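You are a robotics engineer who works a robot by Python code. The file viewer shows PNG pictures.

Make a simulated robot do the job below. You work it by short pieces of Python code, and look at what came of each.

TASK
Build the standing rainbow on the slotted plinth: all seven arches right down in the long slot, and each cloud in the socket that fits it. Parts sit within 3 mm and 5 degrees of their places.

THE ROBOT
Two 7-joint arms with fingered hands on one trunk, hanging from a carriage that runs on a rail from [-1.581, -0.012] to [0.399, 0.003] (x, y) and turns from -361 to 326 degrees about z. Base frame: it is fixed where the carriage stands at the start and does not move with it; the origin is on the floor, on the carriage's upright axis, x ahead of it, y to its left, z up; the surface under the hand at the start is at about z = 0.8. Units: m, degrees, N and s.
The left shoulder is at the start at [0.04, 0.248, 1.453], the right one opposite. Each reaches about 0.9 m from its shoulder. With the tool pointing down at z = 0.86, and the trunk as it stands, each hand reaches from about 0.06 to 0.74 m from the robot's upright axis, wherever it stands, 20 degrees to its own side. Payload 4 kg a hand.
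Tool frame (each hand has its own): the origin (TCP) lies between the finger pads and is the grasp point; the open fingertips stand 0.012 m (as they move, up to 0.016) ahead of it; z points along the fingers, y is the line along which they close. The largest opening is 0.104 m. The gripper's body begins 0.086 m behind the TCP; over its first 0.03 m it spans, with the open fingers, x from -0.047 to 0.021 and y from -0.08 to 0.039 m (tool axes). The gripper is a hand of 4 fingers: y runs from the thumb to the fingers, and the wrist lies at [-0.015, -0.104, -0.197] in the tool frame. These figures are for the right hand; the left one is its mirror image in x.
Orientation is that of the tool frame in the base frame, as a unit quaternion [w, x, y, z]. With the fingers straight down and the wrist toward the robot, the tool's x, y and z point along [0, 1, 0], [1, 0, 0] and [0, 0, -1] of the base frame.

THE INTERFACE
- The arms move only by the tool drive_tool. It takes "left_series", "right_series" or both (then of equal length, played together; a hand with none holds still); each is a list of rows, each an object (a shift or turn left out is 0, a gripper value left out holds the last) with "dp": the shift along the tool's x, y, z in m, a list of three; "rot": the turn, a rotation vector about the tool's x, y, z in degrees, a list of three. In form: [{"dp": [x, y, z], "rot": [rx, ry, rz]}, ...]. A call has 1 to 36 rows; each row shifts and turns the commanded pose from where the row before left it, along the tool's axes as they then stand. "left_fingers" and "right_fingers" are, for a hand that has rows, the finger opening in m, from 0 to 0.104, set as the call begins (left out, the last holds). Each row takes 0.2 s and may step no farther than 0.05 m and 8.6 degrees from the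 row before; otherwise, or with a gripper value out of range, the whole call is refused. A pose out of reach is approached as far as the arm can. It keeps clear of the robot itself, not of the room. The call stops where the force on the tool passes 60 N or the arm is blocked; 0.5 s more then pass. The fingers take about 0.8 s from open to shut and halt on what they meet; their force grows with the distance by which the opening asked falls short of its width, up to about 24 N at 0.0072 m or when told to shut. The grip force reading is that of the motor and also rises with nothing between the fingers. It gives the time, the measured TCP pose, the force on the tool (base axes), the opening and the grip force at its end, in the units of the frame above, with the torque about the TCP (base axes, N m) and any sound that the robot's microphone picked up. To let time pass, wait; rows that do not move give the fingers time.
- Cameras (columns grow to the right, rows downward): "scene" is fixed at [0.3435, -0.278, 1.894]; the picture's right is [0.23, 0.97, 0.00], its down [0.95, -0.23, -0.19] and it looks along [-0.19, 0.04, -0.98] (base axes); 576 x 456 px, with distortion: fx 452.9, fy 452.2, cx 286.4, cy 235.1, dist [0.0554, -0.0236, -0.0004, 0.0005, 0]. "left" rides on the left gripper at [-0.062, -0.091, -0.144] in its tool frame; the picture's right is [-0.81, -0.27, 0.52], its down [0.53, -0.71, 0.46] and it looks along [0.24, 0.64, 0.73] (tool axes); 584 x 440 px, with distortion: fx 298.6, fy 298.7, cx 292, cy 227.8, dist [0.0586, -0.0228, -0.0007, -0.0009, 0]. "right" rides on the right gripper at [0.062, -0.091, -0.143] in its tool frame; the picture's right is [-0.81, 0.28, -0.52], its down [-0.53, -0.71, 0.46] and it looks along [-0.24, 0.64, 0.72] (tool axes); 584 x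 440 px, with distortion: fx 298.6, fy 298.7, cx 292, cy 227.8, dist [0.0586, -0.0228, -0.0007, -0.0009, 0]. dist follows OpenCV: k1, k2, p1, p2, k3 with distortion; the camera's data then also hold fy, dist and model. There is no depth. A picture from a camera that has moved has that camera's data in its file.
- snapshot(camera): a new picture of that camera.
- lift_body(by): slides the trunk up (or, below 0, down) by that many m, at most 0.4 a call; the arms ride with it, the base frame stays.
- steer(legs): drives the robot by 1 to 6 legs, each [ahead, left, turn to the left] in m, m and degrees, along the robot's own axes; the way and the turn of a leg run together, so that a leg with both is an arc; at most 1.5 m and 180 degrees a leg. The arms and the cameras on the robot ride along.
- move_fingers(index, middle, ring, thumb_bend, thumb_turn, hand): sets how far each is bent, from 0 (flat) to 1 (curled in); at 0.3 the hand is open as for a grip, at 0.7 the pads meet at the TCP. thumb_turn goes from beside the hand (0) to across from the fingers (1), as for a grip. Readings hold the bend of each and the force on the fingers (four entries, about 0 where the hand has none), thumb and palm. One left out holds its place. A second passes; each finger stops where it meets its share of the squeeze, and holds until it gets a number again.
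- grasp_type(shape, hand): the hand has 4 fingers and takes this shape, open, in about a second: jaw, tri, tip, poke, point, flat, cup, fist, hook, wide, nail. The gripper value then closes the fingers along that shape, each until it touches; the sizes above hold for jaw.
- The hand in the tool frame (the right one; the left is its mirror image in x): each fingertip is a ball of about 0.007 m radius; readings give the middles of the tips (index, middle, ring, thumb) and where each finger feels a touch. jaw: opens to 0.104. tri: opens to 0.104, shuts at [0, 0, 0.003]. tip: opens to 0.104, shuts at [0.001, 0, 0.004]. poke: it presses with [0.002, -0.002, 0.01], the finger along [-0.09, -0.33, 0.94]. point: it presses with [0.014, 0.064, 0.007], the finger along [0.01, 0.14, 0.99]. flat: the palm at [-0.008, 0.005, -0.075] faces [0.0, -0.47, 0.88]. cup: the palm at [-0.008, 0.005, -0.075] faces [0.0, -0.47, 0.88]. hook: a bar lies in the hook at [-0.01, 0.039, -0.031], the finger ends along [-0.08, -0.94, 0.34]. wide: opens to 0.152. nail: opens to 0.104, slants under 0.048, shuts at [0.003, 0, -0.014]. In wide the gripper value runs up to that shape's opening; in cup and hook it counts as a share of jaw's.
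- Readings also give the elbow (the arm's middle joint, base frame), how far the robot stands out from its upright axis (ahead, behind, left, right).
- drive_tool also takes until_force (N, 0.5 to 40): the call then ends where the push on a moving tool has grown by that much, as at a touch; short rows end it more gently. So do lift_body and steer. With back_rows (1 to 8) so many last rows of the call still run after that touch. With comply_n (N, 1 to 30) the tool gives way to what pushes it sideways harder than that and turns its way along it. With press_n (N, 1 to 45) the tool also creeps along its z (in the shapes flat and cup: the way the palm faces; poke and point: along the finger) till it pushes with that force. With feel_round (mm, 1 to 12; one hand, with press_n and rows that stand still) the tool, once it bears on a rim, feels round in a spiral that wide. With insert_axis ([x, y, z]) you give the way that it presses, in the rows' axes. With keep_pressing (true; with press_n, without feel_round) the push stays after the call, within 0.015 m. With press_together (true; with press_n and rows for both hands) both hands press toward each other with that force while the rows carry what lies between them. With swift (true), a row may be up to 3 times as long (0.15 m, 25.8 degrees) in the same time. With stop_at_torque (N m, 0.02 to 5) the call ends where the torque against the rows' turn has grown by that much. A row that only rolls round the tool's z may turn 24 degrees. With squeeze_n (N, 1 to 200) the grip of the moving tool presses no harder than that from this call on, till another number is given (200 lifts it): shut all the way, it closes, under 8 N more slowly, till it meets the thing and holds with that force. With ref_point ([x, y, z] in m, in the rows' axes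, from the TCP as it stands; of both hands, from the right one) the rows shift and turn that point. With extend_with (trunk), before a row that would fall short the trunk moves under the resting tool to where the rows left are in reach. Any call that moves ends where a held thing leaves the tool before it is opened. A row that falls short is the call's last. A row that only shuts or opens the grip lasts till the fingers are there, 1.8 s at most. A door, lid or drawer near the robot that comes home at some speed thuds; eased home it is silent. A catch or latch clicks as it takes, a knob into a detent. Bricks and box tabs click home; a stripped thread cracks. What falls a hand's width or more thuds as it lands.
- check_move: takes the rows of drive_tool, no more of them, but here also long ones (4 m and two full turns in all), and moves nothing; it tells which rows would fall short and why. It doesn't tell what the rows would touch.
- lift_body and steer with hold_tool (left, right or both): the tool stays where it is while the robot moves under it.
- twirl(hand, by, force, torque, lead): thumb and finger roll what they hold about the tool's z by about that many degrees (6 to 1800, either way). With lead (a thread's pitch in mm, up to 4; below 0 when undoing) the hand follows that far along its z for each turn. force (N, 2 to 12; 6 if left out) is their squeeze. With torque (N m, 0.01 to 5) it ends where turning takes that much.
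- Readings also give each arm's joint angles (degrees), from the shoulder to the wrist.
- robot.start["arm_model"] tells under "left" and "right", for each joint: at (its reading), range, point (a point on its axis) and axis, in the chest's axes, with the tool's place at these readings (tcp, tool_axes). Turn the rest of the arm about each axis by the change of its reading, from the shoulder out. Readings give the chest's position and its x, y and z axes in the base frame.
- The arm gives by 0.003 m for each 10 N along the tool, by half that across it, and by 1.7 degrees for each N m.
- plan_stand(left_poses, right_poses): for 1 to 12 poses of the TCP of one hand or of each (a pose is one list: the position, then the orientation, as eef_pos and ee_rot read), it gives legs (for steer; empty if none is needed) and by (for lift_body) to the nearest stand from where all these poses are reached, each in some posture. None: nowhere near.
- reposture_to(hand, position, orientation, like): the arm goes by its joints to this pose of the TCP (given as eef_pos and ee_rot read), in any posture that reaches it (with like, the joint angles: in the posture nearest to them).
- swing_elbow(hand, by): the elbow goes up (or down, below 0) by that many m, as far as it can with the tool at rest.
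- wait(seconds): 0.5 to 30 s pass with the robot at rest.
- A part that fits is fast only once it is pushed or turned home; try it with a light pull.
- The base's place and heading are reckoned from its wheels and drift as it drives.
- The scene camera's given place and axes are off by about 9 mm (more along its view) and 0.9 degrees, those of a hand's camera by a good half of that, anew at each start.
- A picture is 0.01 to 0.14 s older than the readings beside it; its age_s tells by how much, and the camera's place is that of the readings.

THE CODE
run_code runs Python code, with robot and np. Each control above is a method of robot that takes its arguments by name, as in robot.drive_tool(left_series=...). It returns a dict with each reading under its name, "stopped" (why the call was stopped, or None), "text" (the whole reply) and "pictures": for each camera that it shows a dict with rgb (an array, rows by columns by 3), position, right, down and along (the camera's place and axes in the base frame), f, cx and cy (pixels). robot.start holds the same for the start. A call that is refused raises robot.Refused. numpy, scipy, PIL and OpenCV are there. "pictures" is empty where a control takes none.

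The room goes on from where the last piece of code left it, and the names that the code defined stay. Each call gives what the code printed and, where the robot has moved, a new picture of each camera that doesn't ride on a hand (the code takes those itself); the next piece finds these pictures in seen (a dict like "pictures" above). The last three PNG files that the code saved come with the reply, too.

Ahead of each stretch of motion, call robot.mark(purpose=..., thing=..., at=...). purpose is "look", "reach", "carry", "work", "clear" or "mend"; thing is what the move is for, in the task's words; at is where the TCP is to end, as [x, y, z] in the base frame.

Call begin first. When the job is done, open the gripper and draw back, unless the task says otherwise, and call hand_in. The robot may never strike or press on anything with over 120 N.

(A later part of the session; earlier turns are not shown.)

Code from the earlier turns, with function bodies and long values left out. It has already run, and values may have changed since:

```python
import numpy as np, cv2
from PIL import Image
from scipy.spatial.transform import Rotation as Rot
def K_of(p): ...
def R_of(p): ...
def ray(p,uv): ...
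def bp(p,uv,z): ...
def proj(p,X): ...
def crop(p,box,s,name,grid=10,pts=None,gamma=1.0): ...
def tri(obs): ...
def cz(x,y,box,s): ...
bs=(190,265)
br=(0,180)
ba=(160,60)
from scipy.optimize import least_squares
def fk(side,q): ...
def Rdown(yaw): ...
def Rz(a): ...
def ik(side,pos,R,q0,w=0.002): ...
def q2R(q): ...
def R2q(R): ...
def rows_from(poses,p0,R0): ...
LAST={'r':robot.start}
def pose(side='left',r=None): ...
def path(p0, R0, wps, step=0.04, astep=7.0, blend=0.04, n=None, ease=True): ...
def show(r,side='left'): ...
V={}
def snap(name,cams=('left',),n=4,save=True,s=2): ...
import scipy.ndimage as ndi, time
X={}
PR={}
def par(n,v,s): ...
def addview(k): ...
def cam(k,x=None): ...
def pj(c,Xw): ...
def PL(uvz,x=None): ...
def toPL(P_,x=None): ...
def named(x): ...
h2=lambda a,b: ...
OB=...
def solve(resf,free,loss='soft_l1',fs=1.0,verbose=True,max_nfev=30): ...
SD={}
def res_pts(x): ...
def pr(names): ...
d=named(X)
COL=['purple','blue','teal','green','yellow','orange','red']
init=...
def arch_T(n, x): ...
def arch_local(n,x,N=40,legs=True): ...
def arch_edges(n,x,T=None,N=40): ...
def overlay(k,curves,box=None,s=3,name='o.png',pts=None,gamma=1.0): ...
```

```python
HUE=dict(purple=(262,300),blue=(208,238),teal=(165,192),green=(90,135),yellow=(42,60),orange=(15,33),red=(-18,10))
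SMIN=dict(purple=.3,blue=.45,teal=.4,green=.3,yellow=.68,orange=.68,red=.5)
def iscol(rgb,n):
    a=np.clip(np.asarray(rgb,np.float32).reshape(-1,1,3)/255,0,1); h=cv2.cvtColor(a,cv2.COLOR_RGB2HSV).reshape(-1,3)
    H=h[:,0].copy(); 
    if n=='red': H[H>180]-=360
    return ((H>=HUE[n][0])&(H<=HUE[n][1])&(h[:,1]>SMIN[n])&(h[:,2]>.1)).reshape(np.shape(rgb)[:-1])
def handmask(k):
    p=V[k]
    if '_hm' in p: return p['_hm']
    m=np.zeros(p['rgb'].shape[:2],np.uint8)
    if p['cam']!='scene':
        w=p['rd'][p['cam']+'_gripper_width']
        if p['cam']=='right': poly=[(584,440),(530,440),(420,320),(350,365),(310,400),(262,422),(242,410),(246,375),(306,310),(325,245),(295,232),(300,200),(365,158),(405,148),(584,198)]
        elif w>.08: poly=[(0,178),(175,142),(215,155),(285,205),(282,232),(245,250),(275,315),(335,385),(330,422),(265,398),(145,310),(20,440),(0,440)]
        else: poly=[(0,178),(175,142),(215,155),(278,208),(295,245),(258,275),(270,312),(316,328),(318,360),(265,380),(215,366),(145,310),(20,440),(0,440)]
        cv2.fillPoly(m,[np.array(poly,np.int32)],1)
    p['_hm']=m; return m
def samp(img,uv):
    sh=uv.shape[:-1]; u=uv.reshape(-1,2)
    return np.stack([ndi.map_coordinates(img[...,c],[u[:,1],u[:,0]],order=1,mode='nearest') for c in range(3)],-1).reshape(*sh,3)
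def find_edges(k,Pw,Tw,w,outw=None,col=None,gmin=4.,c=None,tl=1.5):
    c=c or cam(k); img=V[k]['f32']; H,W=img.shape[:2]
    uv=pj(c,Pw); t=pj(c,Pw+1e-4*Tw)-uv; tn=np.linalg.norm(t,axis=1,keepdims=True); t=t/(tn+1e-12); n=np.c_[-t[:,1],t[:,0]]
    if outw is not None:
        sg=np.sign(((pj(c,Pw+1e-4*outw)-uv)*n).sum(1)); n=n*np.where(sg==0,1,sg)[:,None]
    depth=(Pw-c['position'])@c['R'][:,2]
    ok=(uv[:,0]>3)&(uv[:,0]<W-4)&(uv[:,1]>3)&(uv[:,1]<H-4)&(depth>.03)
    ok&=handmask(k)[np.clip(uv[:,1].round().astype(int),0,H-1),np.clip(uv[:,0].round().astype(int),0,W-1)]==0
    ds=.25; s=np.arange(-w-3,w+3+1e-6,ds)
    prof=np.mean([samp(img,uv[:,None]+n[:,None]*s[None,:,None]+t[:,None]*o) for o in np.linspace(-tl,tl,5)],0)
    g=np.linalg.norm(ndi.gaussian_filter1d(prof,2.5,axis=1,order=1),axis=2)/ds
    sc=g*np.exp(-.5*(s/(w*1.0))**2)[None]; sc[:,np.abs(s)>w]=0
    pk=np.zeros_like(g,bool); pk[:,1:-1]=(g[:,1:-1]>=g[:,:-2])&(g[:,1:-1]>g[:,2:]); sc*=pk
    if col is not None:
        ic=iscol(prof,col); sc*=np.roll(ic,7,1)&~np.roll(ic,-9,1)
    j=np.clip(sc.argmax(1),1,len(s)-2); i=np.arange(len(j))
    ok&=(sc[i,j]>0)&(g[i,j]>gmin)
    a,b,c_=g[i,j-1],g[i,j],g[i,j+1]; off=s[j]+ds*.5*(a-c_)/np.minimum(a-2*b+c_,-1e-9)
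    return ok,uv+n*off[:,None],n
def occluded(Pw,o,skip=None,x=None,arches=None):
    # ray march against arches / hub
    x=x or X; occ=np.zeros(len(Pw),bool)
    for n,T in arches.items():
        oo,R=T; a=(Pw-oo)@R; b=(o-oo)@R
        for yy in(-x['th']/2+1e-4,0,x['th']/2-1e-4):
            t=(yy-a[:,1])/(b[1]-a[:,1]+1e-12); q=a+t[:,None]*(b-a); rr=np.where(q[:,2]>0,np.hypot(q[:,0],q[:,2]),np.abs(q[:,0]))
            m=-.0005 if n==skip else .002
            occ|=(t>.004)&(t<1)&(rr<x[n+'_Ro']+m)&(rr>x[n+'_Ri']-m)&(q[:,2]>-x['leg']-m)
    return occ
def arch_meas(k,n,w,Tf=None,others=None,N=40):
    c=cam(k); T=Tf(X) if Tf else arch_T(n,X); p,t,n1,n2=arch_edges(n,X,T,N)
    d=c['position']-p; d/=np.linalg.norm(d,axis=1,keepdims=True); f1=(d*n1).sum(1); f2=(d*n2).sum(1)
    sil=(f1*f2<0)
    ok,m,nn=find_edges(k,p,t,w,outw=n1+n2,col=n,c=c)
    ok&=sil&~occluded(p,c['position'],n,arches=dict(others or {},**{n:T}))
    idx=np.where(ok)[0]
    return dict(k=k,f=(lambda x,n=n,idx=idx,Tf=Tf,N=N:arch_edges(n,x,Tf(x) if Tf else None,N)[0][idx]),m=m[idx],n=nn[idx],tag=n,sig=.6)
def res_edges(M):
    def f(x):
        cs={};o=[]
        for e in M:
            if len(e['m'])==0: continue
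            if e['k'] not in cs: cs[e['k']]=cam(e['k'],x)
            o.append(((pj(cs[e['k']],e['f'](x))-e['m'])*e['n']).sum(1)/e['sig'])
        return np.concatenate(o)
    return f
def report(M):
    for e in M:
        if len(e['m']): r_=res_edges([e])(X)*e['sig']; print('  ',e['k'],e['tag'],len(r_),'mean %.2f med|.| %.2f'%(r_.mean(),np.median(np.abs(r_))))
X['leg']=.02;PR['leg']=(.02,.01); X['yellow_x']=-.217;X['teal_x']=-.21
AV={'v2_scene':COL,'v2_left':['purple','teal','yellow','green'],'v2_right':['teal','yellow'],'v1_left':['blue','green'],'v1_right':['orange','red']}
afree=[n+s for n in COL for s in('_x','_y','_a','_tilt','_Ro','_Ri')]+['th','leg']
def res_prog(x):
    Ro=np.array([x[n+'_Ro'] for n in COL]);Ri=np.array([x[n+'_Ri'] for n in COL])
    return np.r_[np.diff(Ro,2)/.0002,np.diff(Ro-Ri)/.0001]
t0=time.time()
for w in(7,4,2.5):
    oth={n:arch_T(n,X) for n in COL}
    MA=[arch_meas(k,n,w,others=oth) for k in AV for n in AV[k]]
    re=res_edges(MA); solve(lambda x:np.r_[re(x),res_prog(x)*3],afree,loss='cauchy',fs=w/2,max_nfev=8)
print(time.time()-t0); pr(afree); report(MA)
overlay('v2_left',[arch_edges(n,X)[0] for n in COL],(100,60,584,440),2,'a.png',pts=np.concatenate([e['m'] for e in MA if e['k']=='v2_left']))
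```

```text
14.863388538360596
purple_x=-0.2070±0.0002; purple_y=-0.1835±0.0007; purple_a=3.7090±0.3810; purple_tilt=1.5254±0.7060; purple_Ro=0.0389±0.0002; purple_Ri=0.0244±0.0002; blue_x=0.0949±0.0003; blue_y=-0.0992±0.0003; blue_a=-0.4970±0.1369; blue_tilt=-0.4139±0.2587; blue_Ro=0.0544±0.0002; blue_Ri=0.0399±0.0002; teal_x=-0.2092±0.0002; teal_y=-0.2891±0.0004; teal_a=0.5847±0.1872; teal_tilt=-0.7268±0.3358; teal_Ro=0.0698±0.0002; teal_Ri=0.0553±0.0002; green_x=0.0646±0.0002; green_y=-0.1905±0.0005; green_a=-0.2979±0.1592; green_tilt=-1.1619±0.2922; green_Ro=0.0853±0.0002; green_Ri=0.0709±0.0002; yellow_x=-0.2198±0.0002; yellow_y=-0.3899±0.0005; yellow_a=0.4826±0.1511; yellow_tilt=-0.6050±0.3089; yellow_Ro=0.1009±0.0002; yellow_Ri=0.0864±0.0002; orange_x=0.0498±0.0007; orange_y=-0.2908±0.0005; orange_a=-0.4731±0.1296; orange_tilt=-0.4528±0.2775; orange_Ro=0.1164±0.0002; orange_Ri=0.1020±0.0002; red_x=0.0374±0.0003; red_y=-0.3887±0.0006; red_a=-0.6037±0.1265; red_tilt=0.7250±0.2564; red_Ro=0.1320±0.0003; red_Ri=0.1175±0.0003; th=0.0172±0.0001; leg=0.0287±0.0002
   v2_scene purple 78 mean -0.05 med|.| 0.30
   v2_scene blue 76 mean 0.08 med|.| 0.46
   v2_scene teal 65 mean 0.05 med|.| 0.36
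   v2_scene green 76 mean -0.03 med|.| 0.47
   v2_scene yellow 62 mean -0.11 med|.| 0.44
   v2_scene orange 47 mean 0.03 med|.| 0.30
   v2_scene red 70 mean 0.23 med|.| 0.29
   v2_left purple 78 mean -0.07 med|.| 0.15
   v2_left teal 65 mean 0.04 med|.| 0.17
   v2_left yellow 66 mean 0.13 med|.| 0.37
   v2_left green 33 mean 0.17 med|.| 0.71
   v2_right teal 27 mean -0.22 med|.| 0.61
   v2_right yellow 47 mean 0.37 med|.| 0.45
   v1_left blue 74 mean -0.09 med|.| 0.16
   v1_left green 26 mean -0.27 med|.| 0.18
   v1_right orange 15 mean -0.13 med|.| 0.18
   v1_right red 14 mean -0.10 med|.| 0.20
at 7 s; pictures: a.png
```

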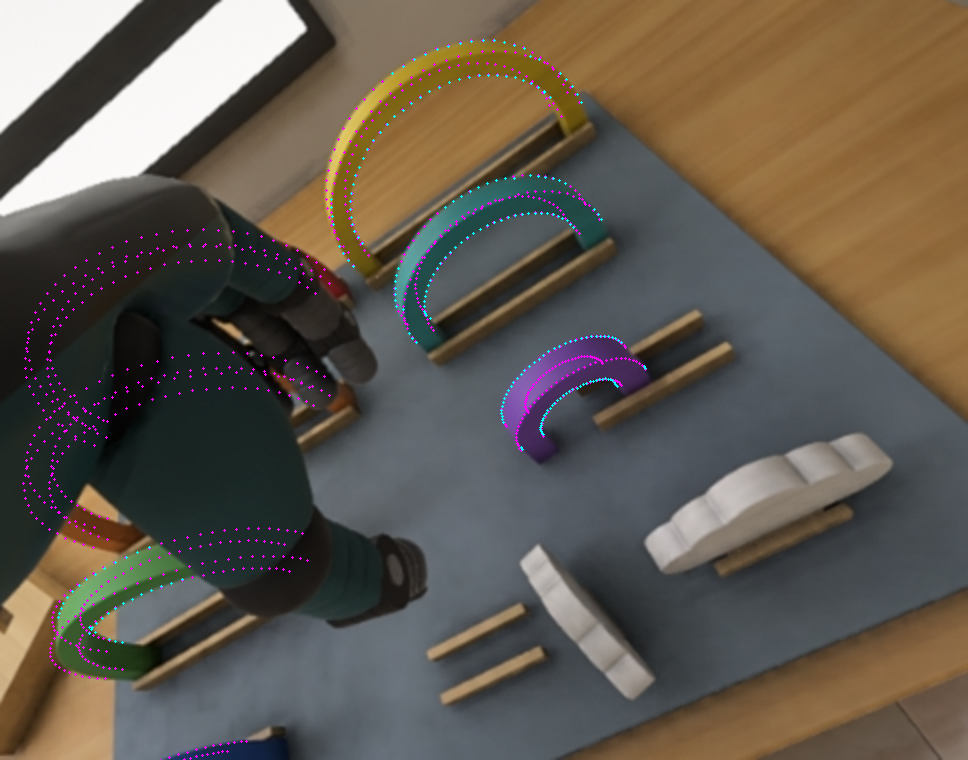

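```python
def seg_list(x):
    # name: (p0,p1,n1,n2) in plinth frame; n1,n2 = normals of adjoining faces
    S={}; up=[0,0,1]; h=x['tz']-x['pz']
    def rect(tag,u0,u1,v0,v1,sg):
        S[tag+'v0']=([u0,v0,0],[u1,v0,0],up,[0,-sg,0]); S[tag+'v1']=([u0,v1,0],[u1,v1,0],up,[0,sg,0])
        S[tag+'u0']=([u0,v0,0],[u0,v1,0],up,[-sg,0,0]); S[tag+'u1']=([u1,v0,0],[u1,v1,0],up,[sg,0,0])
    rect('o',x['u0'],x['u1'],x['v0'],x['v1'],1); rect('s',-x['sl'],x['sl'],-x['sw'],x['sw'],-1)
    rect('L',x['Lu0'],x['Lu1'],x['Lv0'],x['Lv1'],-1); rect('S',x['Su0'],x['Su1'],x['Sv0'],x['Sv1'],-1)
    return S
NS=dict(ov0=40,ov1=40,ou0=14,ou1=14,sv0=50,sv1=50,su0=4,su1=4,Lv0=8,Lv1=8,Lu0=3,Lu1=3,Sv0=6,Sv1=6,Su0=3,Su1=3)
def pl_pts(x):
    S=seg_list(x); o=[];t=[];tag=[]
    for n,(a,b,_,_) in S.items():
        a=np.array(a);b=np.array(b); L=np.linalg.norm(b-a); e=min(.004/L,.3); f=np.linspace(e,1-e,NS[n])[:,None]
        o.append(a+(b-a)*f); t.append(np.tile((b-a)/L,(NS[n],1))); tag+=[n]*NS[n]
    o=np.concatenate(o);t=np.concatenate(t)
    return PL(o,x),PL(t,x)-PL([0,0,0],x),np.array(tag),o
def hub_occ(Pw,o):
    a=toPL(Pw);b=toPL(o);occ=np.zeros(len(a),bool)
    for t in np.linspace(0,.25,120):
        q=a+t*(b-a); rr=np.where(q[:,2]>X['hubz'],np.hypot(q[:,0],q[:,2]-X['hubz']),np.abs(q[:,0]))
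        occ|=(np.abs(q[:,1])<X['hubw']+.003)&(rr<X['hubR']+.004)
    return occ
def pl_meas(k,w,arches=None,skip=(),extra=None):
    c=cam(k); p,t,tag,loc=pl_pts(X); ok,m,nn=find_edges(k,p,t,w,c=c,gmin=3)
    ok&=~hub_occ(p,c['position'])
    if arches: ok&=~occluded(p,c['position'],arches=arches)
    for s in skip: ok&=~np.char.startswith(tag,s)
    if extra is not None: ok&=extra(p,m,tag,loc)
    idx=np.where(ok)[0]
    return dict(k=k,f=lambda x,idx=idx:pl_pts(x)[0][idx],m=m[idx],n=nn[idx],tag='plinth',sig=.4,tags=tag[idx])
def mat_pts(x):
    d=named(x); o=[];t=[]
    for a,b in(('m1','m2'),('m2','m4'),('m4','m3'),('m3','m1'),('t1','t3'),('t1','t2'),('t2','t4')):
        f=np.linspace(.02,.98,24)[:,None]; o.append(d[a]+(d[b]-d[a])*f); t.append(np.tile((d[b]-d[a])/np.linalg.norm(d[b]-d[a]),(24,1)))
    return np.concatenate(o),np.concatenate(t)
def mat_meas(k,w,arches=None):
    c=cam(k); p,t=mat_pts(X); ok,m,nn=find_edges(k,p,t,w,c=c,gmin=4); ok[96:]=False
    if arches: ok&=~occluded(p,c['position'],arches=arches)
    idx=np.where(ok)[0]
    return dict(k=k,f=lambda x,idx=idx:mat_pts(x)[0][idx],m=m[idx],n=nn[idx],tag='mat',sig=1.0)
X['hubz']=.01;PR['hubz']=(.01,.01)
t0=time.time()
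allfree=[n for n in X if n not in('hubR','hubz','hubw','sd')]
for w in(2.5,):
    oth={n:arch_T(n,X) for n in COL}
    MA=[arch_meas(k,n,w,others=oth) for k in AV for n in AV[k]]
    MP=[pl_meas(k,w) for k in('v2_scene','v0_right','v1_left','v1_right','v2_left')]+[mat_meas(k,w,oth) for k in('v2_scene','v1_left','v1_right','v2_left','v2_right')]
    re=res_edges(MA+MP); solve(lambda x:np.r_[re(x),res_prog(x)*3,res_pts(x)*.7],allfree,loss='cauchy',fs=1.2,max_nfev=8)
print(time.time()-t0); pr([n for n in X if n[0]!='v' or len(n)<3]); report(MA+MP)
crop(V['v2_left'],(340,260,570,420),5,'a.png',gamma=1.2)
crop(V['v1_right'],(200,165,280,220),10,'b.png')
```

```text
31.112764835357666
scene_t0=0.0015±0.0036; scene_r0=0.2675±0.1434; scene_t1=-0.0010±0.0037; scene_r1=-0.2771±0.1531; scene_t2=0.0047±0.0041; scene_r2=-0.1503±0.2101; left_t0=0.0078±0.0021; left_r0=0.1917±0.1395; left_t1=-0.0004±0.0022; left_r1=-0.2201±0.1434; left_t2=-0.0004±0.0023; left_r2=-0.3808±0.1531; right_t0=-0.0024±0.0024; right_r0=0.5284±0.1515; right_t1=-0.0026±0.0023; right_r1=-0.1999±0.1391; right_t2=-0.0055±0.0025; right_r2=-0.1704±0.1666; odo_x=-0.0005±0.0029; odo_y=-0.0021±0.0024; odo_a=0.0223±0.1149; px=0.3967±0.0030; py=-0.3313±0.0029; pa=-42.9176±0.2141; pz=0.8304±0.0031; tz=0.8002±0.0033; u0=-0.1703±0.0007; u1=0.1702±0.0008; v0=-0.0370±0.0002; v1=0.0732±0.0003; sl=0.1341±0.0006; sw=0.0096±0.0001; Lu0=-0.1306±0.0006; Lu1=-0.0856±0.0004; Lv0=0.0326±0.0002; Lv1=0.0474±0.0002; Su0=0.1037±0.0005; Su1=0.1327±0.0006; Sv0=0.0325±0.0003; Sv1=0.0475±0.0003; mx0=-0.3364±0.0021; mx1=0.1855±0.0023; my0=-0.4301±0.0025; my1=-0.0489±0.0019; ma=-0.3392±0.2144; mz=0.8033±0.0032; tx0=-0.5000±0.0238; ty0=-0.5786±0.0207; ty1=-0.0150±0.0500; ta=-0.2476±2.3437; purple_x=-0.2057±0.0020; purple_y=-0.1847±0.0021; purple_a=3.0043±0.4283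; purple_tilt=0.9535±0.7021; purple_Ro=0.0387±0.0002; purple_Ri=0.0242±0.0002; blue_x=0.0944±0.0021; blue_y=-0.0996±0.0020; blue_a=-0.0997±0.2521; blue_tilt=-0.1131±0.2728; blue_Ro=0.0544±0.0003; blue_Ri=0.0399±0.0002; teal_x=-0.2081±0.0021; teal_y=-0.2887±0.0022; teal_a=-0.4927±0.2838; teal_tilt=-0.0109±0.3273; teal_Ro=0.0701±0.0003; teal_Ri=0.0556±0.0003; green_x=0.0643±0.0021; green_y=-0.1897±0.0021; green_a=-0.3275±0.2702; green_tilt=-0.1003±0.3017; green_Ro=0.0857±0.0004; green_Ri=0.0713±0.0003; yellow_x=-0.2187±0.0023; yellow_y=-0.3899±0.0024; yellow_a=-0.3333±0.2609; yellow_tilt=-0.3860±0.2979; yellow_Ro=0.1014±0.0005; yellow_Ri=0.0869±0.0004; orange_x=0.0496±0.0023; orange_y=-0.2913±0.0023; orange_a=-0.2672±0.2541; orange_tilt=-0.4655±0.3019; orange_Ro=0.1170±0.0005; orange_Ri=0.1026±0.0005; red_x=0.0380±0.0024; red_y=-0.3899±0.0025; red_a=-0.3615±0.2521; red_tilt=0.3807±0.2931; red_Ro=0.1327±0.0006; red_Ri=0.1182±0.0006; th=0.0173±0.0001; leg=0.0290±0.0006; hubR=0.0240±0.0000; hubz=0.0100±0.0000; hubw=0.0090±0.0000; sd=0.0140±0.0000
   v2_scene purple 78 mean -0.05 med|.| 0.10
   v2_scene blue 76 mean 0.08 med|.| 0.17
   v2_scene teal 70 mean 0.11 med|.| 0.19
   v2_scene green 76 mean -0.05 med|.| 0.14
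   v2_scene yellow 60 mean -0.03 med|.| 0.14
   v2_scene orange 47 mean -0.02 med|.| 0.18
   v2_scene red 70 mean 0.27 med|.| 0.33
   v2_left purple 78 mean -0.11 med|.| 0.09
   v2_left teal 65 mean 0.01 med|.| 0.10
   v2_left yellow 64 mean 0.12 med|.| 0.20
   v2_left green 30 mean 0.10 med|.| 0.10
   v2_right teal 27 mean -0.01 med|.| 0.07
   v2_right yellow 47 mean -0.01 med|.| 0.08
   v1_left blue 74 mean -0.12 med|.| 0.22
   v1_left green 28 mean -0.08 med|.| 0.13
   v1_right orange 15 mean -0.13 med|.| 0.22
   v1_right red 14 mean -0.08 med|.| 0.16
   v2_scene plinth 236 mean -0.02 med|.| 0.05
   v0_right plinth 205 mean -0.00 med|.| 0.06
   v1_left plinth 158 mean -0.10 med|.| 0.07
   v1_right plinth 192 mean -0.00 med|.| 0.06
   v2_left plinth 57 mean 0.50 med|.| 0.08
   v2_scene mat 91 mean -0.37 med|.| 0.42
   v1_left mat 23 mean -0.04 med|.| 0.18
   v1_right mat 15 mean 0.41 med|.| 0.22
   v2_left mat 38 mean 0.12 med|.| 0.11
   v2_right mat 25 mean 0.10 med|.| 0.10
at 7 s; pictures: a.png, b.png
```

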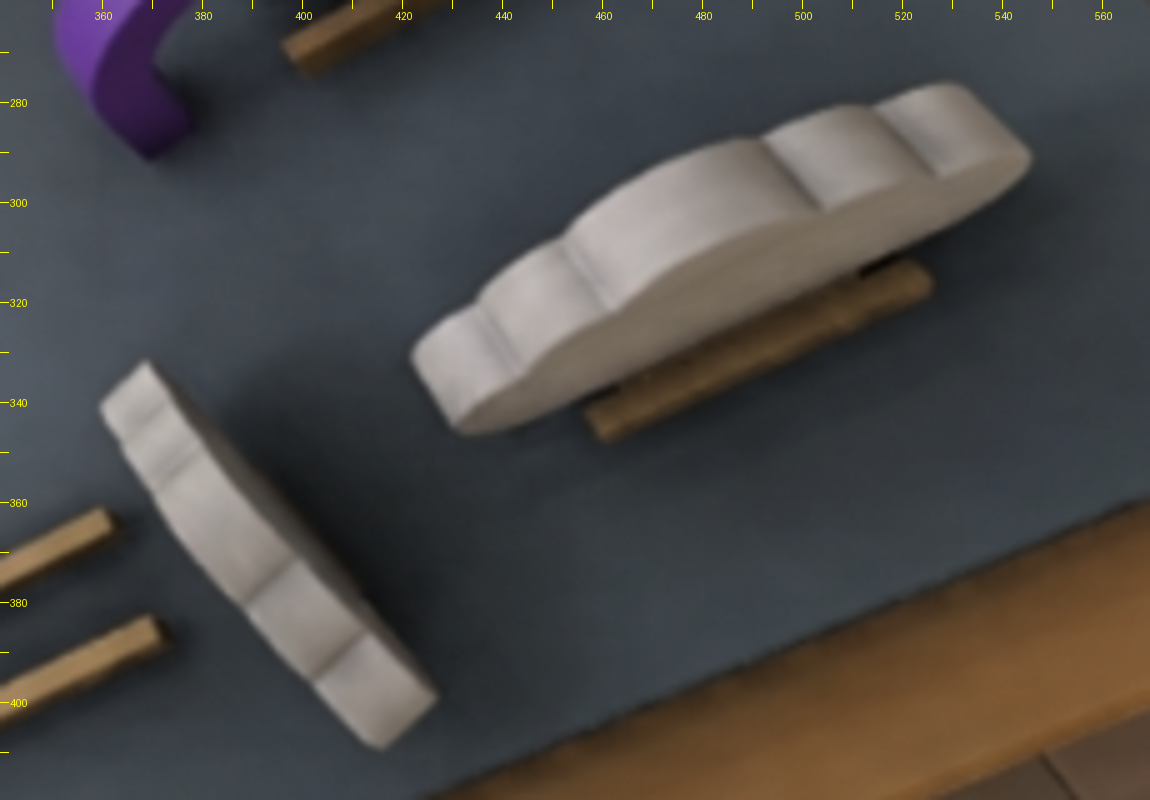

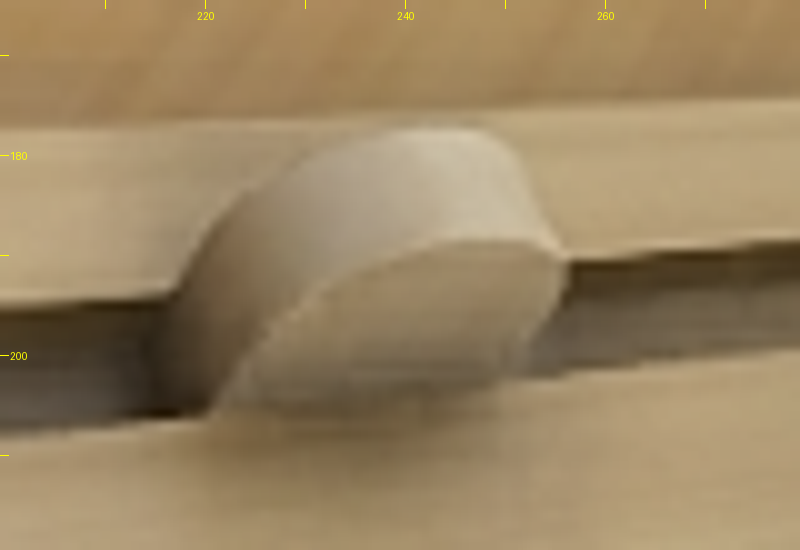

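```python
for n,v,s in [('cB_x',-.265,.02),('cB_y',-.096,.02),('cB_a',0,10),('cB_tilt',0,1.5),('cB_s',1,1e-4),('cS_x',-.153,.02),('cS_y',-.092,.02),('cS_a',105,15),('cS_tilt',0,.5),('cS_s',.75,.1),
  ('cth',.014,.003),('cht',.018,.005),('c_r0',.025,.01),('c_z0',.025,.01),('c_a1',.027,.01),('c_r1',.018,.01),('c_z1',.018,.01),('c_a2',.045,.01),('c_r2',.012,.006),('cB_tl',.043,.003),('cS_tl',.027,.003),('ctt',.013,.002)]: par(n,v,s)
def cloud_T(n,x):
    R=Rz(x[n+'_a'])@Rot.from_euler('x',x[n+'_tilt'],degrees=True).as_matrix()
    return np.array([x[n+'_x'],x[n+'_y'],x['mz']]),R
def cloud_prof(n,x):
    s=x[n+'_s']; C=[(0,x['c_z0'],x['c_r0']),(x['c_a1'],x['c_z1'],x['c_r1']),(x['c_a2'],x['c_r2'],x['c_r2'])]
    C=[(a*s,z*s+x['cht'],r*s) for a,z,r in C]; notch=[]
    for (a0,z0,r0),(a1,z1,r1) in zip(C[:2],C[1:]):
        d=np.hypot(a1-a0,z1-z0); l=(r0*r0-r1*r1+d*d)/(2*d); h=np.sqrt(max(r0*r0-l*l,1e-10)); e=np.array([a1-a0,z1-z0])/d
        notch.append(np.array([a0,z0])+e*l+np.array([-e[1],e[0]])*h)
    ang=lambda c,p:np.arctan2(p[1]-c[1],p[0]-c[0])
    rng=[(np.pi/2,ang(C[0],notch[0]),8),(ang(C[1],notch[0]),ang(C[1],notch[1]),7),(ang(C[2],notch[1]),-np.pi/2,12)]
    p=[];nn=[]
    for c,(t0,t1,m) in zip(C,rng):
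        t=t0+(t1-t0)*(np.arange(m)+.5)/m; nn.append(np.c_[np.cos(t),np.sin(t)]); p.append(np.array(c[:2])+c[2]*nn[-1])
    f=np.linspace(x[n+'_tl']/2+.002,C[2][0],5); p.append(np.c_[f,0*f+x['cht']]); nn.append(np.tile([0,-1.],(5,1)))
    p=np.concatenate(p);nn=np.concatenate(nn)
    return np.r_[p,p*[-1,1]],np.r_[nn,nn*[-1,1]],notch
def cloud_edges(n,x,T=None):
    o,R=T or cloud_T(n,x); p,nn,_=cloud_prof(n,x); N=len(p); out=[]
    for s in(-1,1):
        out.append((np.c_[p[:,0],np.full(N,s*x['cth']/2),p[:,1]],np.c_[-nn[:,1],np.zeros(N),nn[:,0]],np.tile([0,s,0.],(N,1)),np.c_[nn[:,0],np.zeros(N),nn[:,1]]))
    p,t,n1,n2=[np.concatenate(z) for z in zip(*out)]
    return p@R.T+o,t@R.T,n1@R.T,n2@R.T
def cloud_notch(n,x,T=None):
    o,R=T or cloud_T(n,x); _,_,(a,b)=cloud_prof(n,x)
    q=[[sx*c[0],sy*x['cth']/2,c[1]] for sy in(1,-1) for sx,c in((1,b),(1,a),(-1,a),(-1,b))]
    return np.array(q)@R.T+o
bc=(340,260)
NB=np.array([cz(*a,bc,5) for a in[(524,376),(608,310),(820,208),(936,176),(476,303),(562,234),(760,138),(872,106)]])
NSm=np.array([cz(*a,bc,5) for a in[(312,683),(243,601),(152,492),(118,437),(368,634),(297,558),(203,449),(167,398)]])
def res_notch(x):
    c=cam('v2_left',x)
    return np.r_[(pj(c,cloud_notch('cB',x))-NB).ravel(),(pj(c,cloud_notch('cS',x))-NSm).ravel()]/.5
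def cloud_meas(k,n,w,Tf=None,crease=True,extra=None):
    c=cam(k); T=Tf(X) if Tf else cloud_T(n,X); p,t,n1,n2=cloud_edges(n,X,T)
    d=c['position']-p; d/=np.linalg.norm(d,axis=1,keepdims=True); f1=(d*n1).sum(1); f2=(d*n2).sum(1)
    ok,m,nn=find_edges(k,p,t,w,c=c,tl=.7,gmin=3)
    ok&=(f1*f2<0)|((f1>0)&(f2>0)&crease)
    if extra is not None: ok&=extra(p,m)
    idx=np.where(ok)[0]
    return dict(k=k,f=lambda x:cloud_edges(n,x,Tf(x) if Tf else None)[0][idx],m=m[idx],n=nn[idx],tag=n,sig=.6)
cfree=[n for n in X if n[0]=='c']
# scene: ends of small cloud, near end of big cloud
def res_sc(x):
    c=cam('v2_scene',x);o=[]
    for n,sx,uv in(('cS',-1,cz(838,415,(165,50),6)),('cS',1,cz(968,345,(165,50),6))):
        oo,R=cloud_T(n,x); s=x[n+'_s']; o.append(pj(c,oo+R@[sx*s*(x['c_a2']+.5*x['c_r2']),0,x['cht']+1.6*s*x['c_r2']])[0]-uv)
    return np.concatenate(o)/1.0
solve(lambda x:np.r_[res_notch(x),res_sc(x)],cfree)
for w in(4,3,2,1.5):
    MC=[cloud_meas('v2_left','cB',w),cloud_meas('v2_left','cS',w),cloud_meas('v2_scene','cS',min(w,2),crease=False),cloud_meas('v2_scene','cB',min(w,2),crease=False,extra=lambda p,m:m[:,1]>83)]
    re=res_edges(MC); solve(lambda x:np.r_[re(x),res_notch(x)],cfree,loss='cauchy',fs=1.5)
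pr(cfree);report(MC)
cc=[cloud_edges(n,X)[0] for n in('cB','cS')]
overlay('v2_left',cc,(340,260,570,420),5,'a.png')
overlay('v2_scene',cc,(285,55,340,135),10,'b.png')
rd=V['v2_left']['rd']; p,R=pose('left',rd); tips=np.array(rd['left_fingertips'])@R.T+p
sph=np.array([[np.cos(t),np.sin(t),0] for t in np.linspace(0,6.28,20)])@cam('v2_left')['R'].T*.007
overlay('v2_left',[t+sph for t in tips],(200,170,340,390),5,'c.png',gamma=.6)
```

```text
cB_x=-0.2467±0.0001; cB_y=-0.0951±0.0003; cB_a=-0.3979±0.0928; cB_tilt=0.6610±0.5132; cB_s=1.0000±0.0001; cS_x=-0.1531±0.0003; cS_y=-0.0889±0.0003; cS_a=81.2537±0.3941; cS_tilt=0.0301±0.4377; cS_s=0.6197±0.0059; cth=0.0134±0.0001; cht=0.0213±0.0008; c_r0=0.0193±0.0008; c_z0=0.0288±0.0022; c_a1=0.0180±0.0013; c_r1=0.0172±0.0019; c_z1=0.0218±0.0022; c_a2=0.0346±0.0007; c_r2=0.0139±0.0007; cB_tl=0.0430±0.0030; cS_tl=0.0271±0.0030; ctt=0.0130±0.0020
   v2_left cB 104 mean 0.01 med|.| 0.09
   v2_left cS 42 mean 0.05 med|.| 0.68
   v2_scene cS 59 mean 0.08 med|.| 0.61
   v2_scene cB 21 mean 0.25 med|.| 1.02
at 7 s; pictures: a.png, b.png, c.png
```

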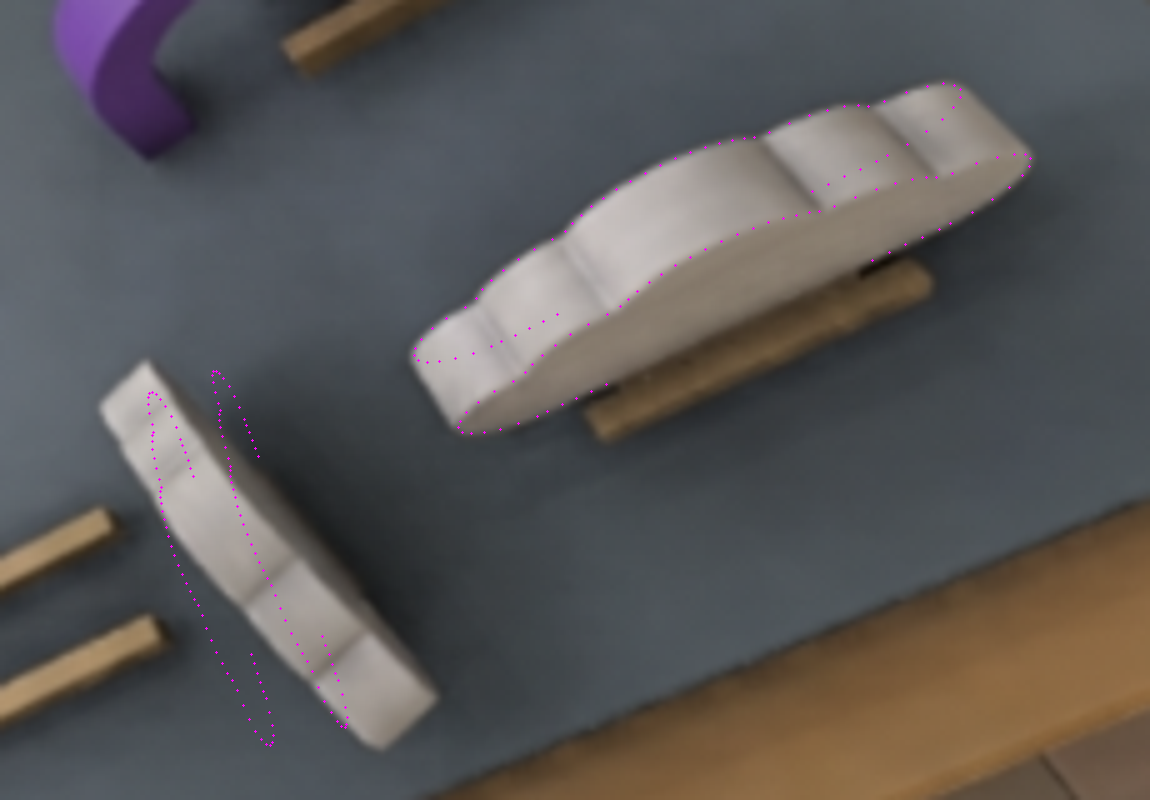

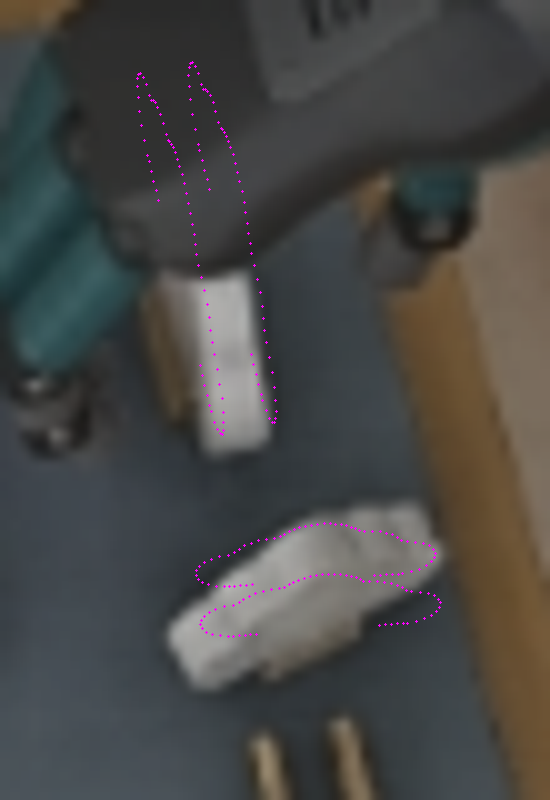

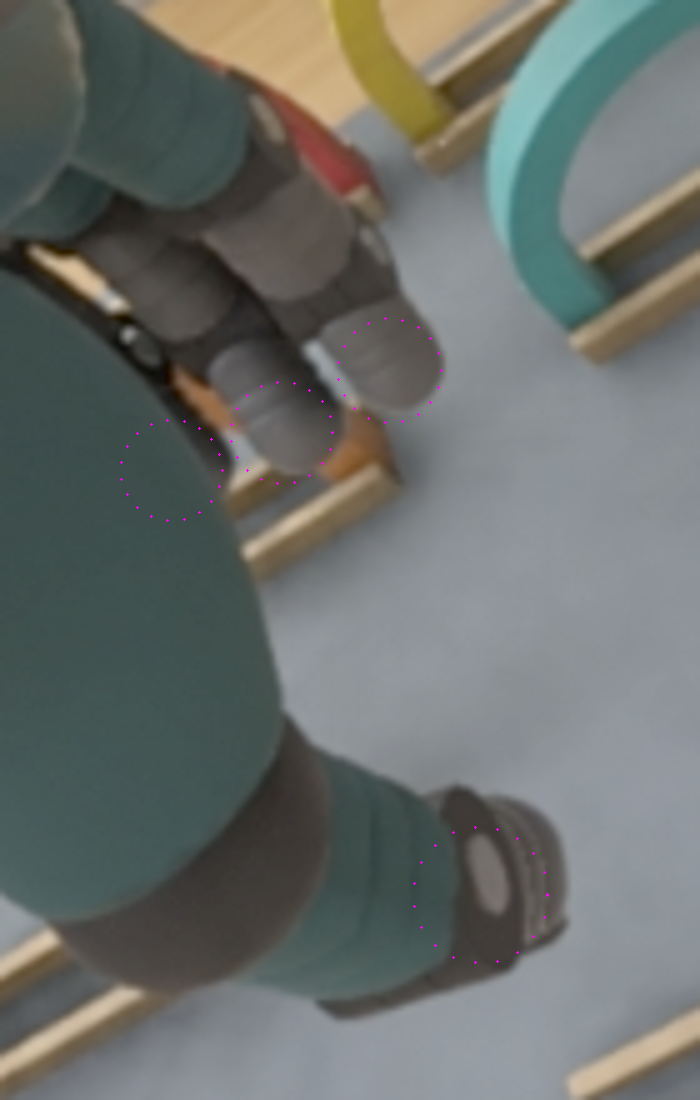

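```python
NSm=np.r_[NSm[4:],NSm[:4]]
for n in cfree: X[n]=PR[n][0]
solve(lambda x:np.r_[res_notch(x),res_sc(x)],cfree)
for w in(3,2,1.5):
    MC=[cloud_meas('v2_left','cB',w),cloud_meas('v2_left','cS',w),cloud_meas('v2_scene','cS',min(w,2),crease=False),cloud_meas('v2_scene','cB',min(w,2),crease=False,extra=lambda p,m:m[:,1]>83)]
    re=res_edges(MC); solve(lambda x:np.r_[re(x),res_notch(x)],cfree,loss='cauchy',fs=1.5)
pr(cfree);report(MC)
cc=[cloud_edges(n,X)[0] for n in('cB','cS')]
overlay('v2_left',cc,(340,260,570,420),5,'a.png')
overlay('v2_scene',cc,(285,55,340,135),10,'b.png')
for k in V:
    if V[k]['cam']=='left':
        p,R=pose('left',V[k]['rd']); print(k,(R.T@(V[k]['position']-p)).round(4),(R.T@R_of(V[k])).T.round(4).tolist())
```

```text
cB_x=-0.2473±0.0001; cB_y=-0.0968±0.0002; cB_a=-0.3570±0.0919; cB_tilt=0.4497±0.3762; cB_s=1.0000±0.0001; cS_x=-0.1548±0.0002; cS_y=-0.0909±0.0002; cS_a=104.7589±0.1618; cS_tilt=0.3276±0.2721; cS_s=0.7079±0.0041; cth=0.0136±0.0001; cht=0.0141±0.0007; c_r0=0.0197±0.0008; c_z0=0.0305±0.0018; c_a1=0.0178±0.0013; c_r1=0.0182±0.0019; c_z1=0.0227±0.0020; c_a2=0.0349±0.0006; c_r2=0.0146±0.0005; cB_tl=0.0430±0.0030; cS_tl=0.0270±0.0030; ctt=0.0130±0.0020
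   v2_left cB 104 mean -0.00 med|.| 0.07
   v2_left cS 104 mean -0.06 med|.| 0.09
   v2_scene cS 64 mean -0.04 med|.| 0.10
   v2_scene cB 22 mean 0.25 med|.| 0.28
v0_left [-0.0623 -0.0917 -0.1452] [[-0.8108, -0.2745, 0.5169], [0.5322, -0.7132, 0.4562], [0.2434, 0.6451, 0.7243]]
v1_left [-0.0599 -0.0915 -0.1441] [[-0.81, -0.2757, 0.5176], [0.534, -0.7117, 0.4565], [0.2425, 0.6461, 0.7237]]
v2_left [-0.0638 -0.0901 -0.1451] [[-0.8121, -0.2733, 0.5156], [0.5303, -0.7144, 0.4565], [0.2436, 0.6441, 0.7251]]
at 7 s; pictures: a.png, b.png
```

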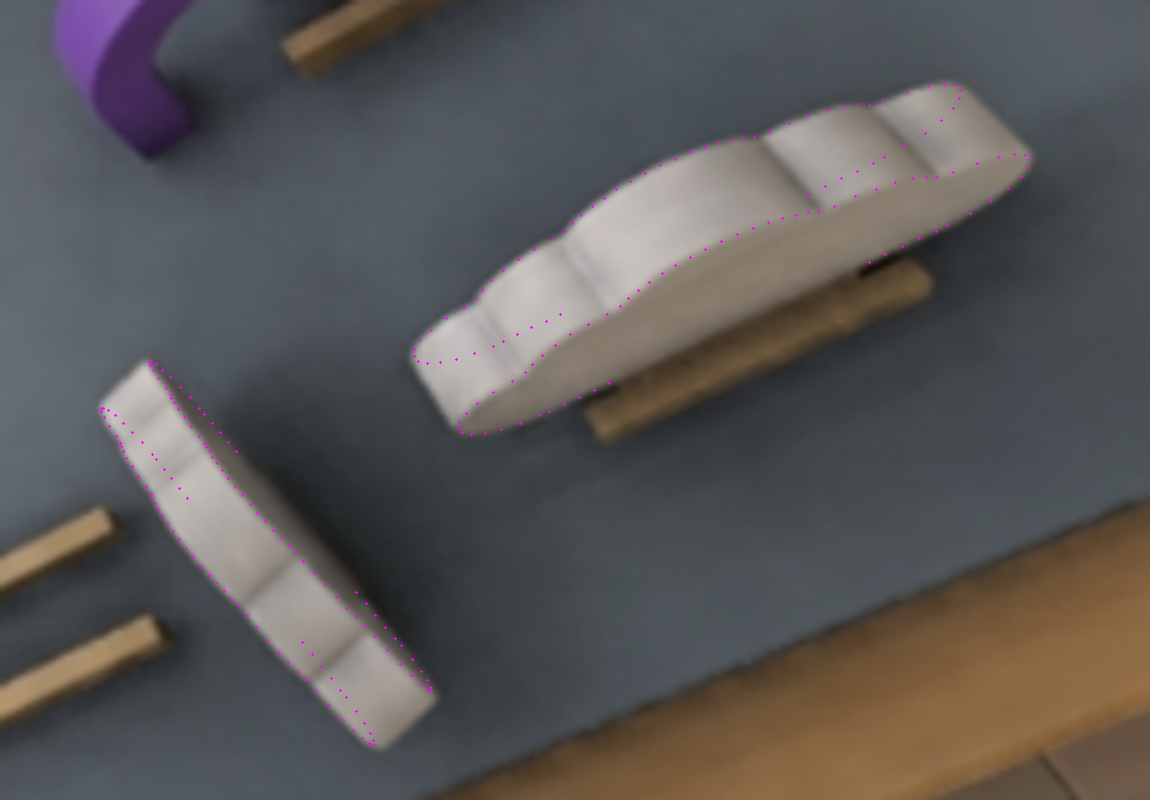

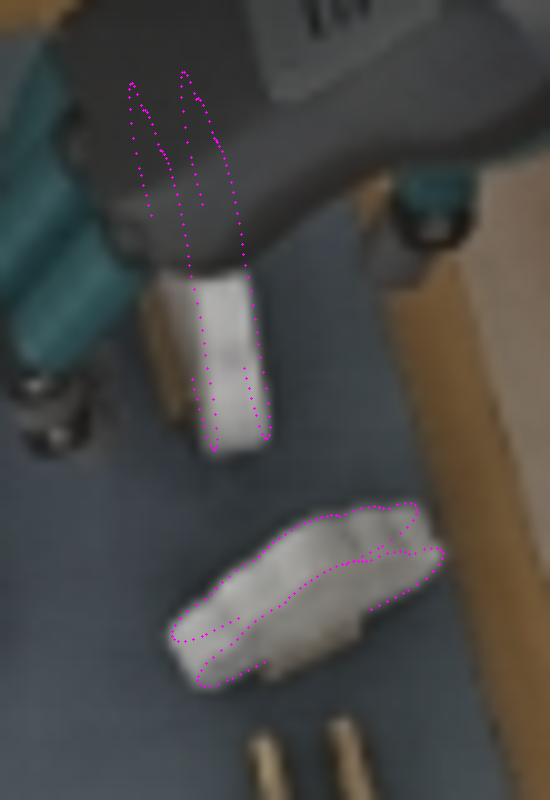

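```python
CMD={}
p_,R_=pose('left'); CMD['p']=(p_+np.array([-0.1503,-0.1162,1.0]))/2; CMD['R']=R_
def move(wps,fingers=None,step=0.04,astep=7.0,blend=0.04,n=None,ease=True,hold=0,check=True,quiet=False,**kw):
    ps=path(CMD['p'],CMD['R'],wps,step,astep,blend,n,ease); rows=rows_from(ps,CMD['p'],CMD['R'])+[{'dp':[0,0,0]}]*hold
    assert len(rows)<=36,len(rows)
    if check:
        c=robot.check_move(left_series=rows)
        if 'every row is in reach' not in c['text']: print('NOT MOVED:',c['text']); return None
    a=dict(left_series=rows,**kw)
    if fingers is not None: a['left_fingers']=fingers
    r=robot.drive_tool(**a); LAST['r']=r; p,R=pose('left',r)
    tgt=ps[-1]; err=p-tgt[0]
    if r['stopped'] or np.linalg.norm(err)>.004: CMD['p'],CMD['R']=p,R
    else:
        CMD['p']=tgt[0]+.25*err; CMD['R']=tgt[1]@Rot.from_rotvec(.3*Rot.from_matrix(tgt[1].T@R).as_rotvec()).as_matrix()
    if not quiet: show(r); print('   rows',len(rows),'err mm',(err*1e3).round(1),[l for l in r['text'].split('\n') if not l.startswith(('left_','right_','time','trunk','robot x','stands','chest','right joints'))])
    return r
gB=np.array([X['cB_x']-.003,X['cB_y'],X['mz']+.014+.029]); RB=Rdown(X['cB_a']-90)
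robot.mark(purpose='reach',thing='big cloud',at=gB.tolist())
r=move([(gB+[0,0,.06],RB)],fingers=0.046)
snap('v3'); addview('v3_left')
```

```text
t 8.9 stop None pos [-0.249  -0.1     0.9054] yaw -90.23 tilt [ 0.23 -0.12] F [-0.8, -0.4, 0.5] M [0.02, -0.01, 0.0] w 0.0458 g 0.0
   q [-3.5, -0.5, -93.1, 90.0, -40.3, -93.0, 93.0] elbow [0.1191, -0.0227, 1.1277] ff [0.1, 0.0, 0.0, 0.1, 0.0, 0.0] chest [-0.0981, -0.0013, 1.4538]
   rows 6 err mm [ 1.3 -3.2 -0.9] ["left joints allow a turn about the tool's z of: [130.0, -20.0]"]
at 9 s; pictures: scene, v3_left.png
```

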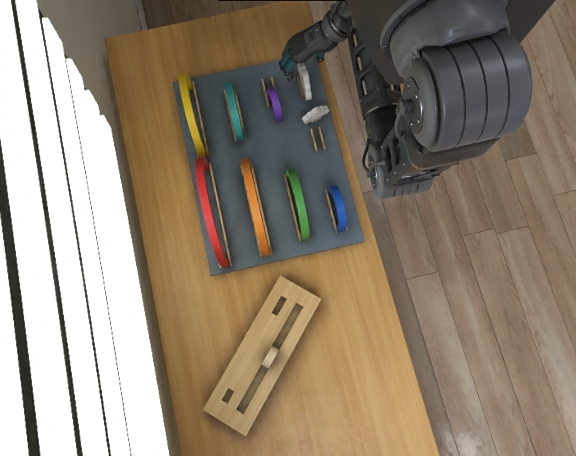

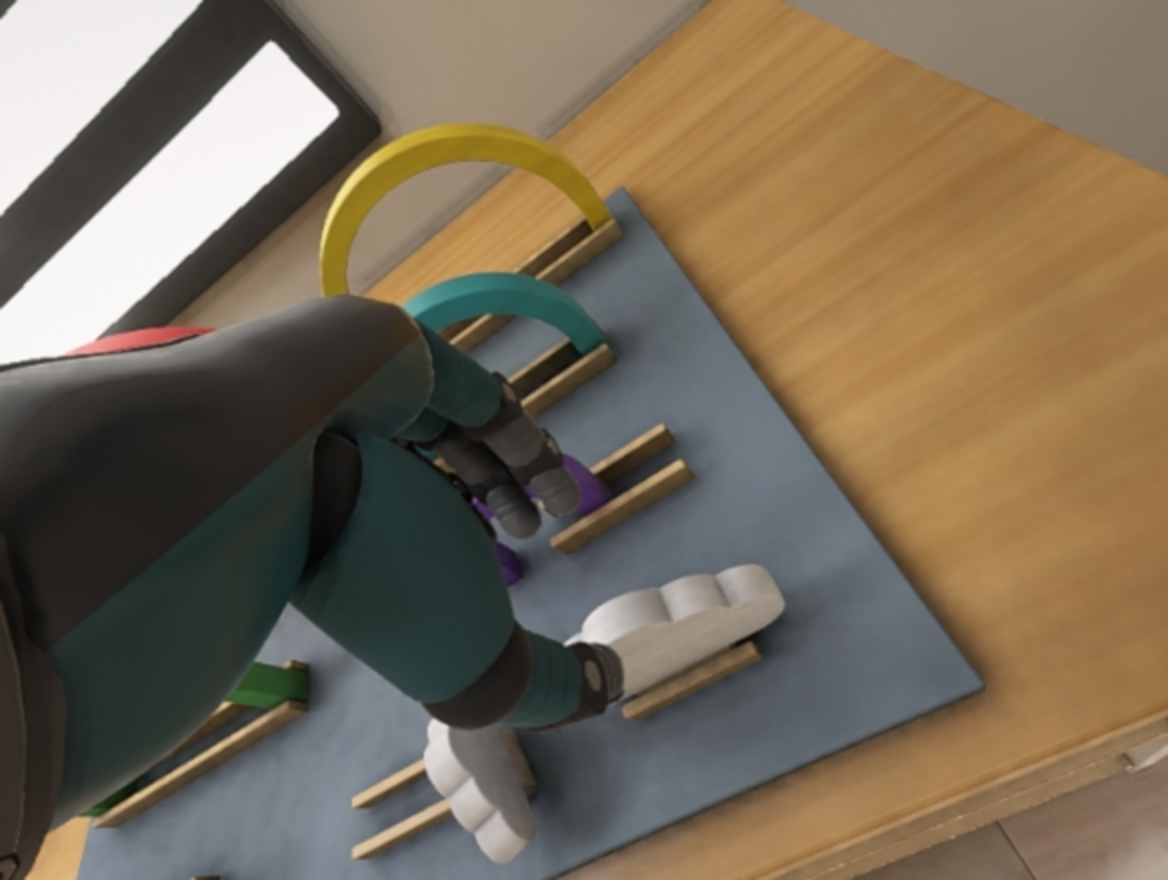

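```python
def mount_nom():
    ts=[];Rs=[]
    for k in V:
        if V[k]['cam']=='left':
            p,R=pose('left',V[k]['rd']); ts.append(R.T@(V[k]['position']-p)); Rs.append(R.T@R_of(V[k]))
    return np.array([-.062,-.091,-.144]),Rot.from_matrix(Rs).mean().as_matrix(),np.mean(ts,0)
MN=mount_nom()
def tcp_of(k,x=None):
    x=x or X; c=cam(k,x); t,Rm,_=MN
    t=t+Rm@np.array([x[f'left_t{i}'] for i in range(3)]); Rm=Rm@Rot.from_rotvec(np.radians([x[f'left_r{i}'] for i in range(3)])).as_matrix()
    R=c['R']@Rm.T; return c['position']-R@t,R
def yt(R):
    yaw=np.degrees(np.arctan2(R[1,1],R[0,1])); return np.r_[yaw,np.degrees(Rot.from_matrix(Rdown(yaw).T@R).as_rotvec())[:2]].round(2)
vp=lambda k:[f'{k}_{a}{i}' for a in'tr' for i in range(3)]
def addview(k):
    if V[k]['cam']!='scene':
        for i in range(3): par(f'{k}_t{i}',0,.0013); par(f'{k}_r{i}',0,.12)
for k in V:
    if V[k]['cam']!='scene':
        for i in range(3): PR[f'{k}_t{i}']=(0,.0013)
k='v3_left'
for w in(5,2.5,1.5):
    oth={n:arch_T(n,X) for n in COL}
    M3=[arch_meas(k,n,w,others=oth) for n in('yellow','teal')]+[cloud_meas(k,'cB',w),cloud_meas(k,'cS',w),mat_meas(k,w,oth)]
    solve(res_edges(M3),vp(k),loss='cauchy',fs=w/1.5)
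report(M3);pr(vp(k)); p,R=tcp_of(k); print(p.round(4),yt(R),'target',gB+[0,0,.06],CMD['p'])
MS={'v3':M3}
overlay(k,[cloud_edges(n,X)[0] for n in('cB','cS')],(190,250,420,440),5,'a.png')
```

```text
v3_left yellow 51 mean 0.11 med|.| 0.10
   v3_left teal 28 mean 0.13 med|.| 0.20
   v3_left cB 63 mean 0.11 med|.| 0.20
   v3_left cS 63 mean 0.14 med|.| 0.23
   v3_left mat 38 mean 0.10 med|.| 0.26
v3_left_t0=-0.0008±0.0003; v3_left_t1=-0.0015±0.0001; v3_left_t2=-0.0005±0.0002; v3_left_r0=-0.0772±0.0370; v3_left_r1=0.0366±0.0685; v3_left_r2=0.0097±0.0359
[-0.2507 -0.0998  0.9058] [-9.014e+01  1.700e-01 -2.000e-02] target [-0.25028416 -0.09675952  0.90628197] [-0.24996312 -0.09756964  0.90606148]
at 9 s; pictures: a.png
```

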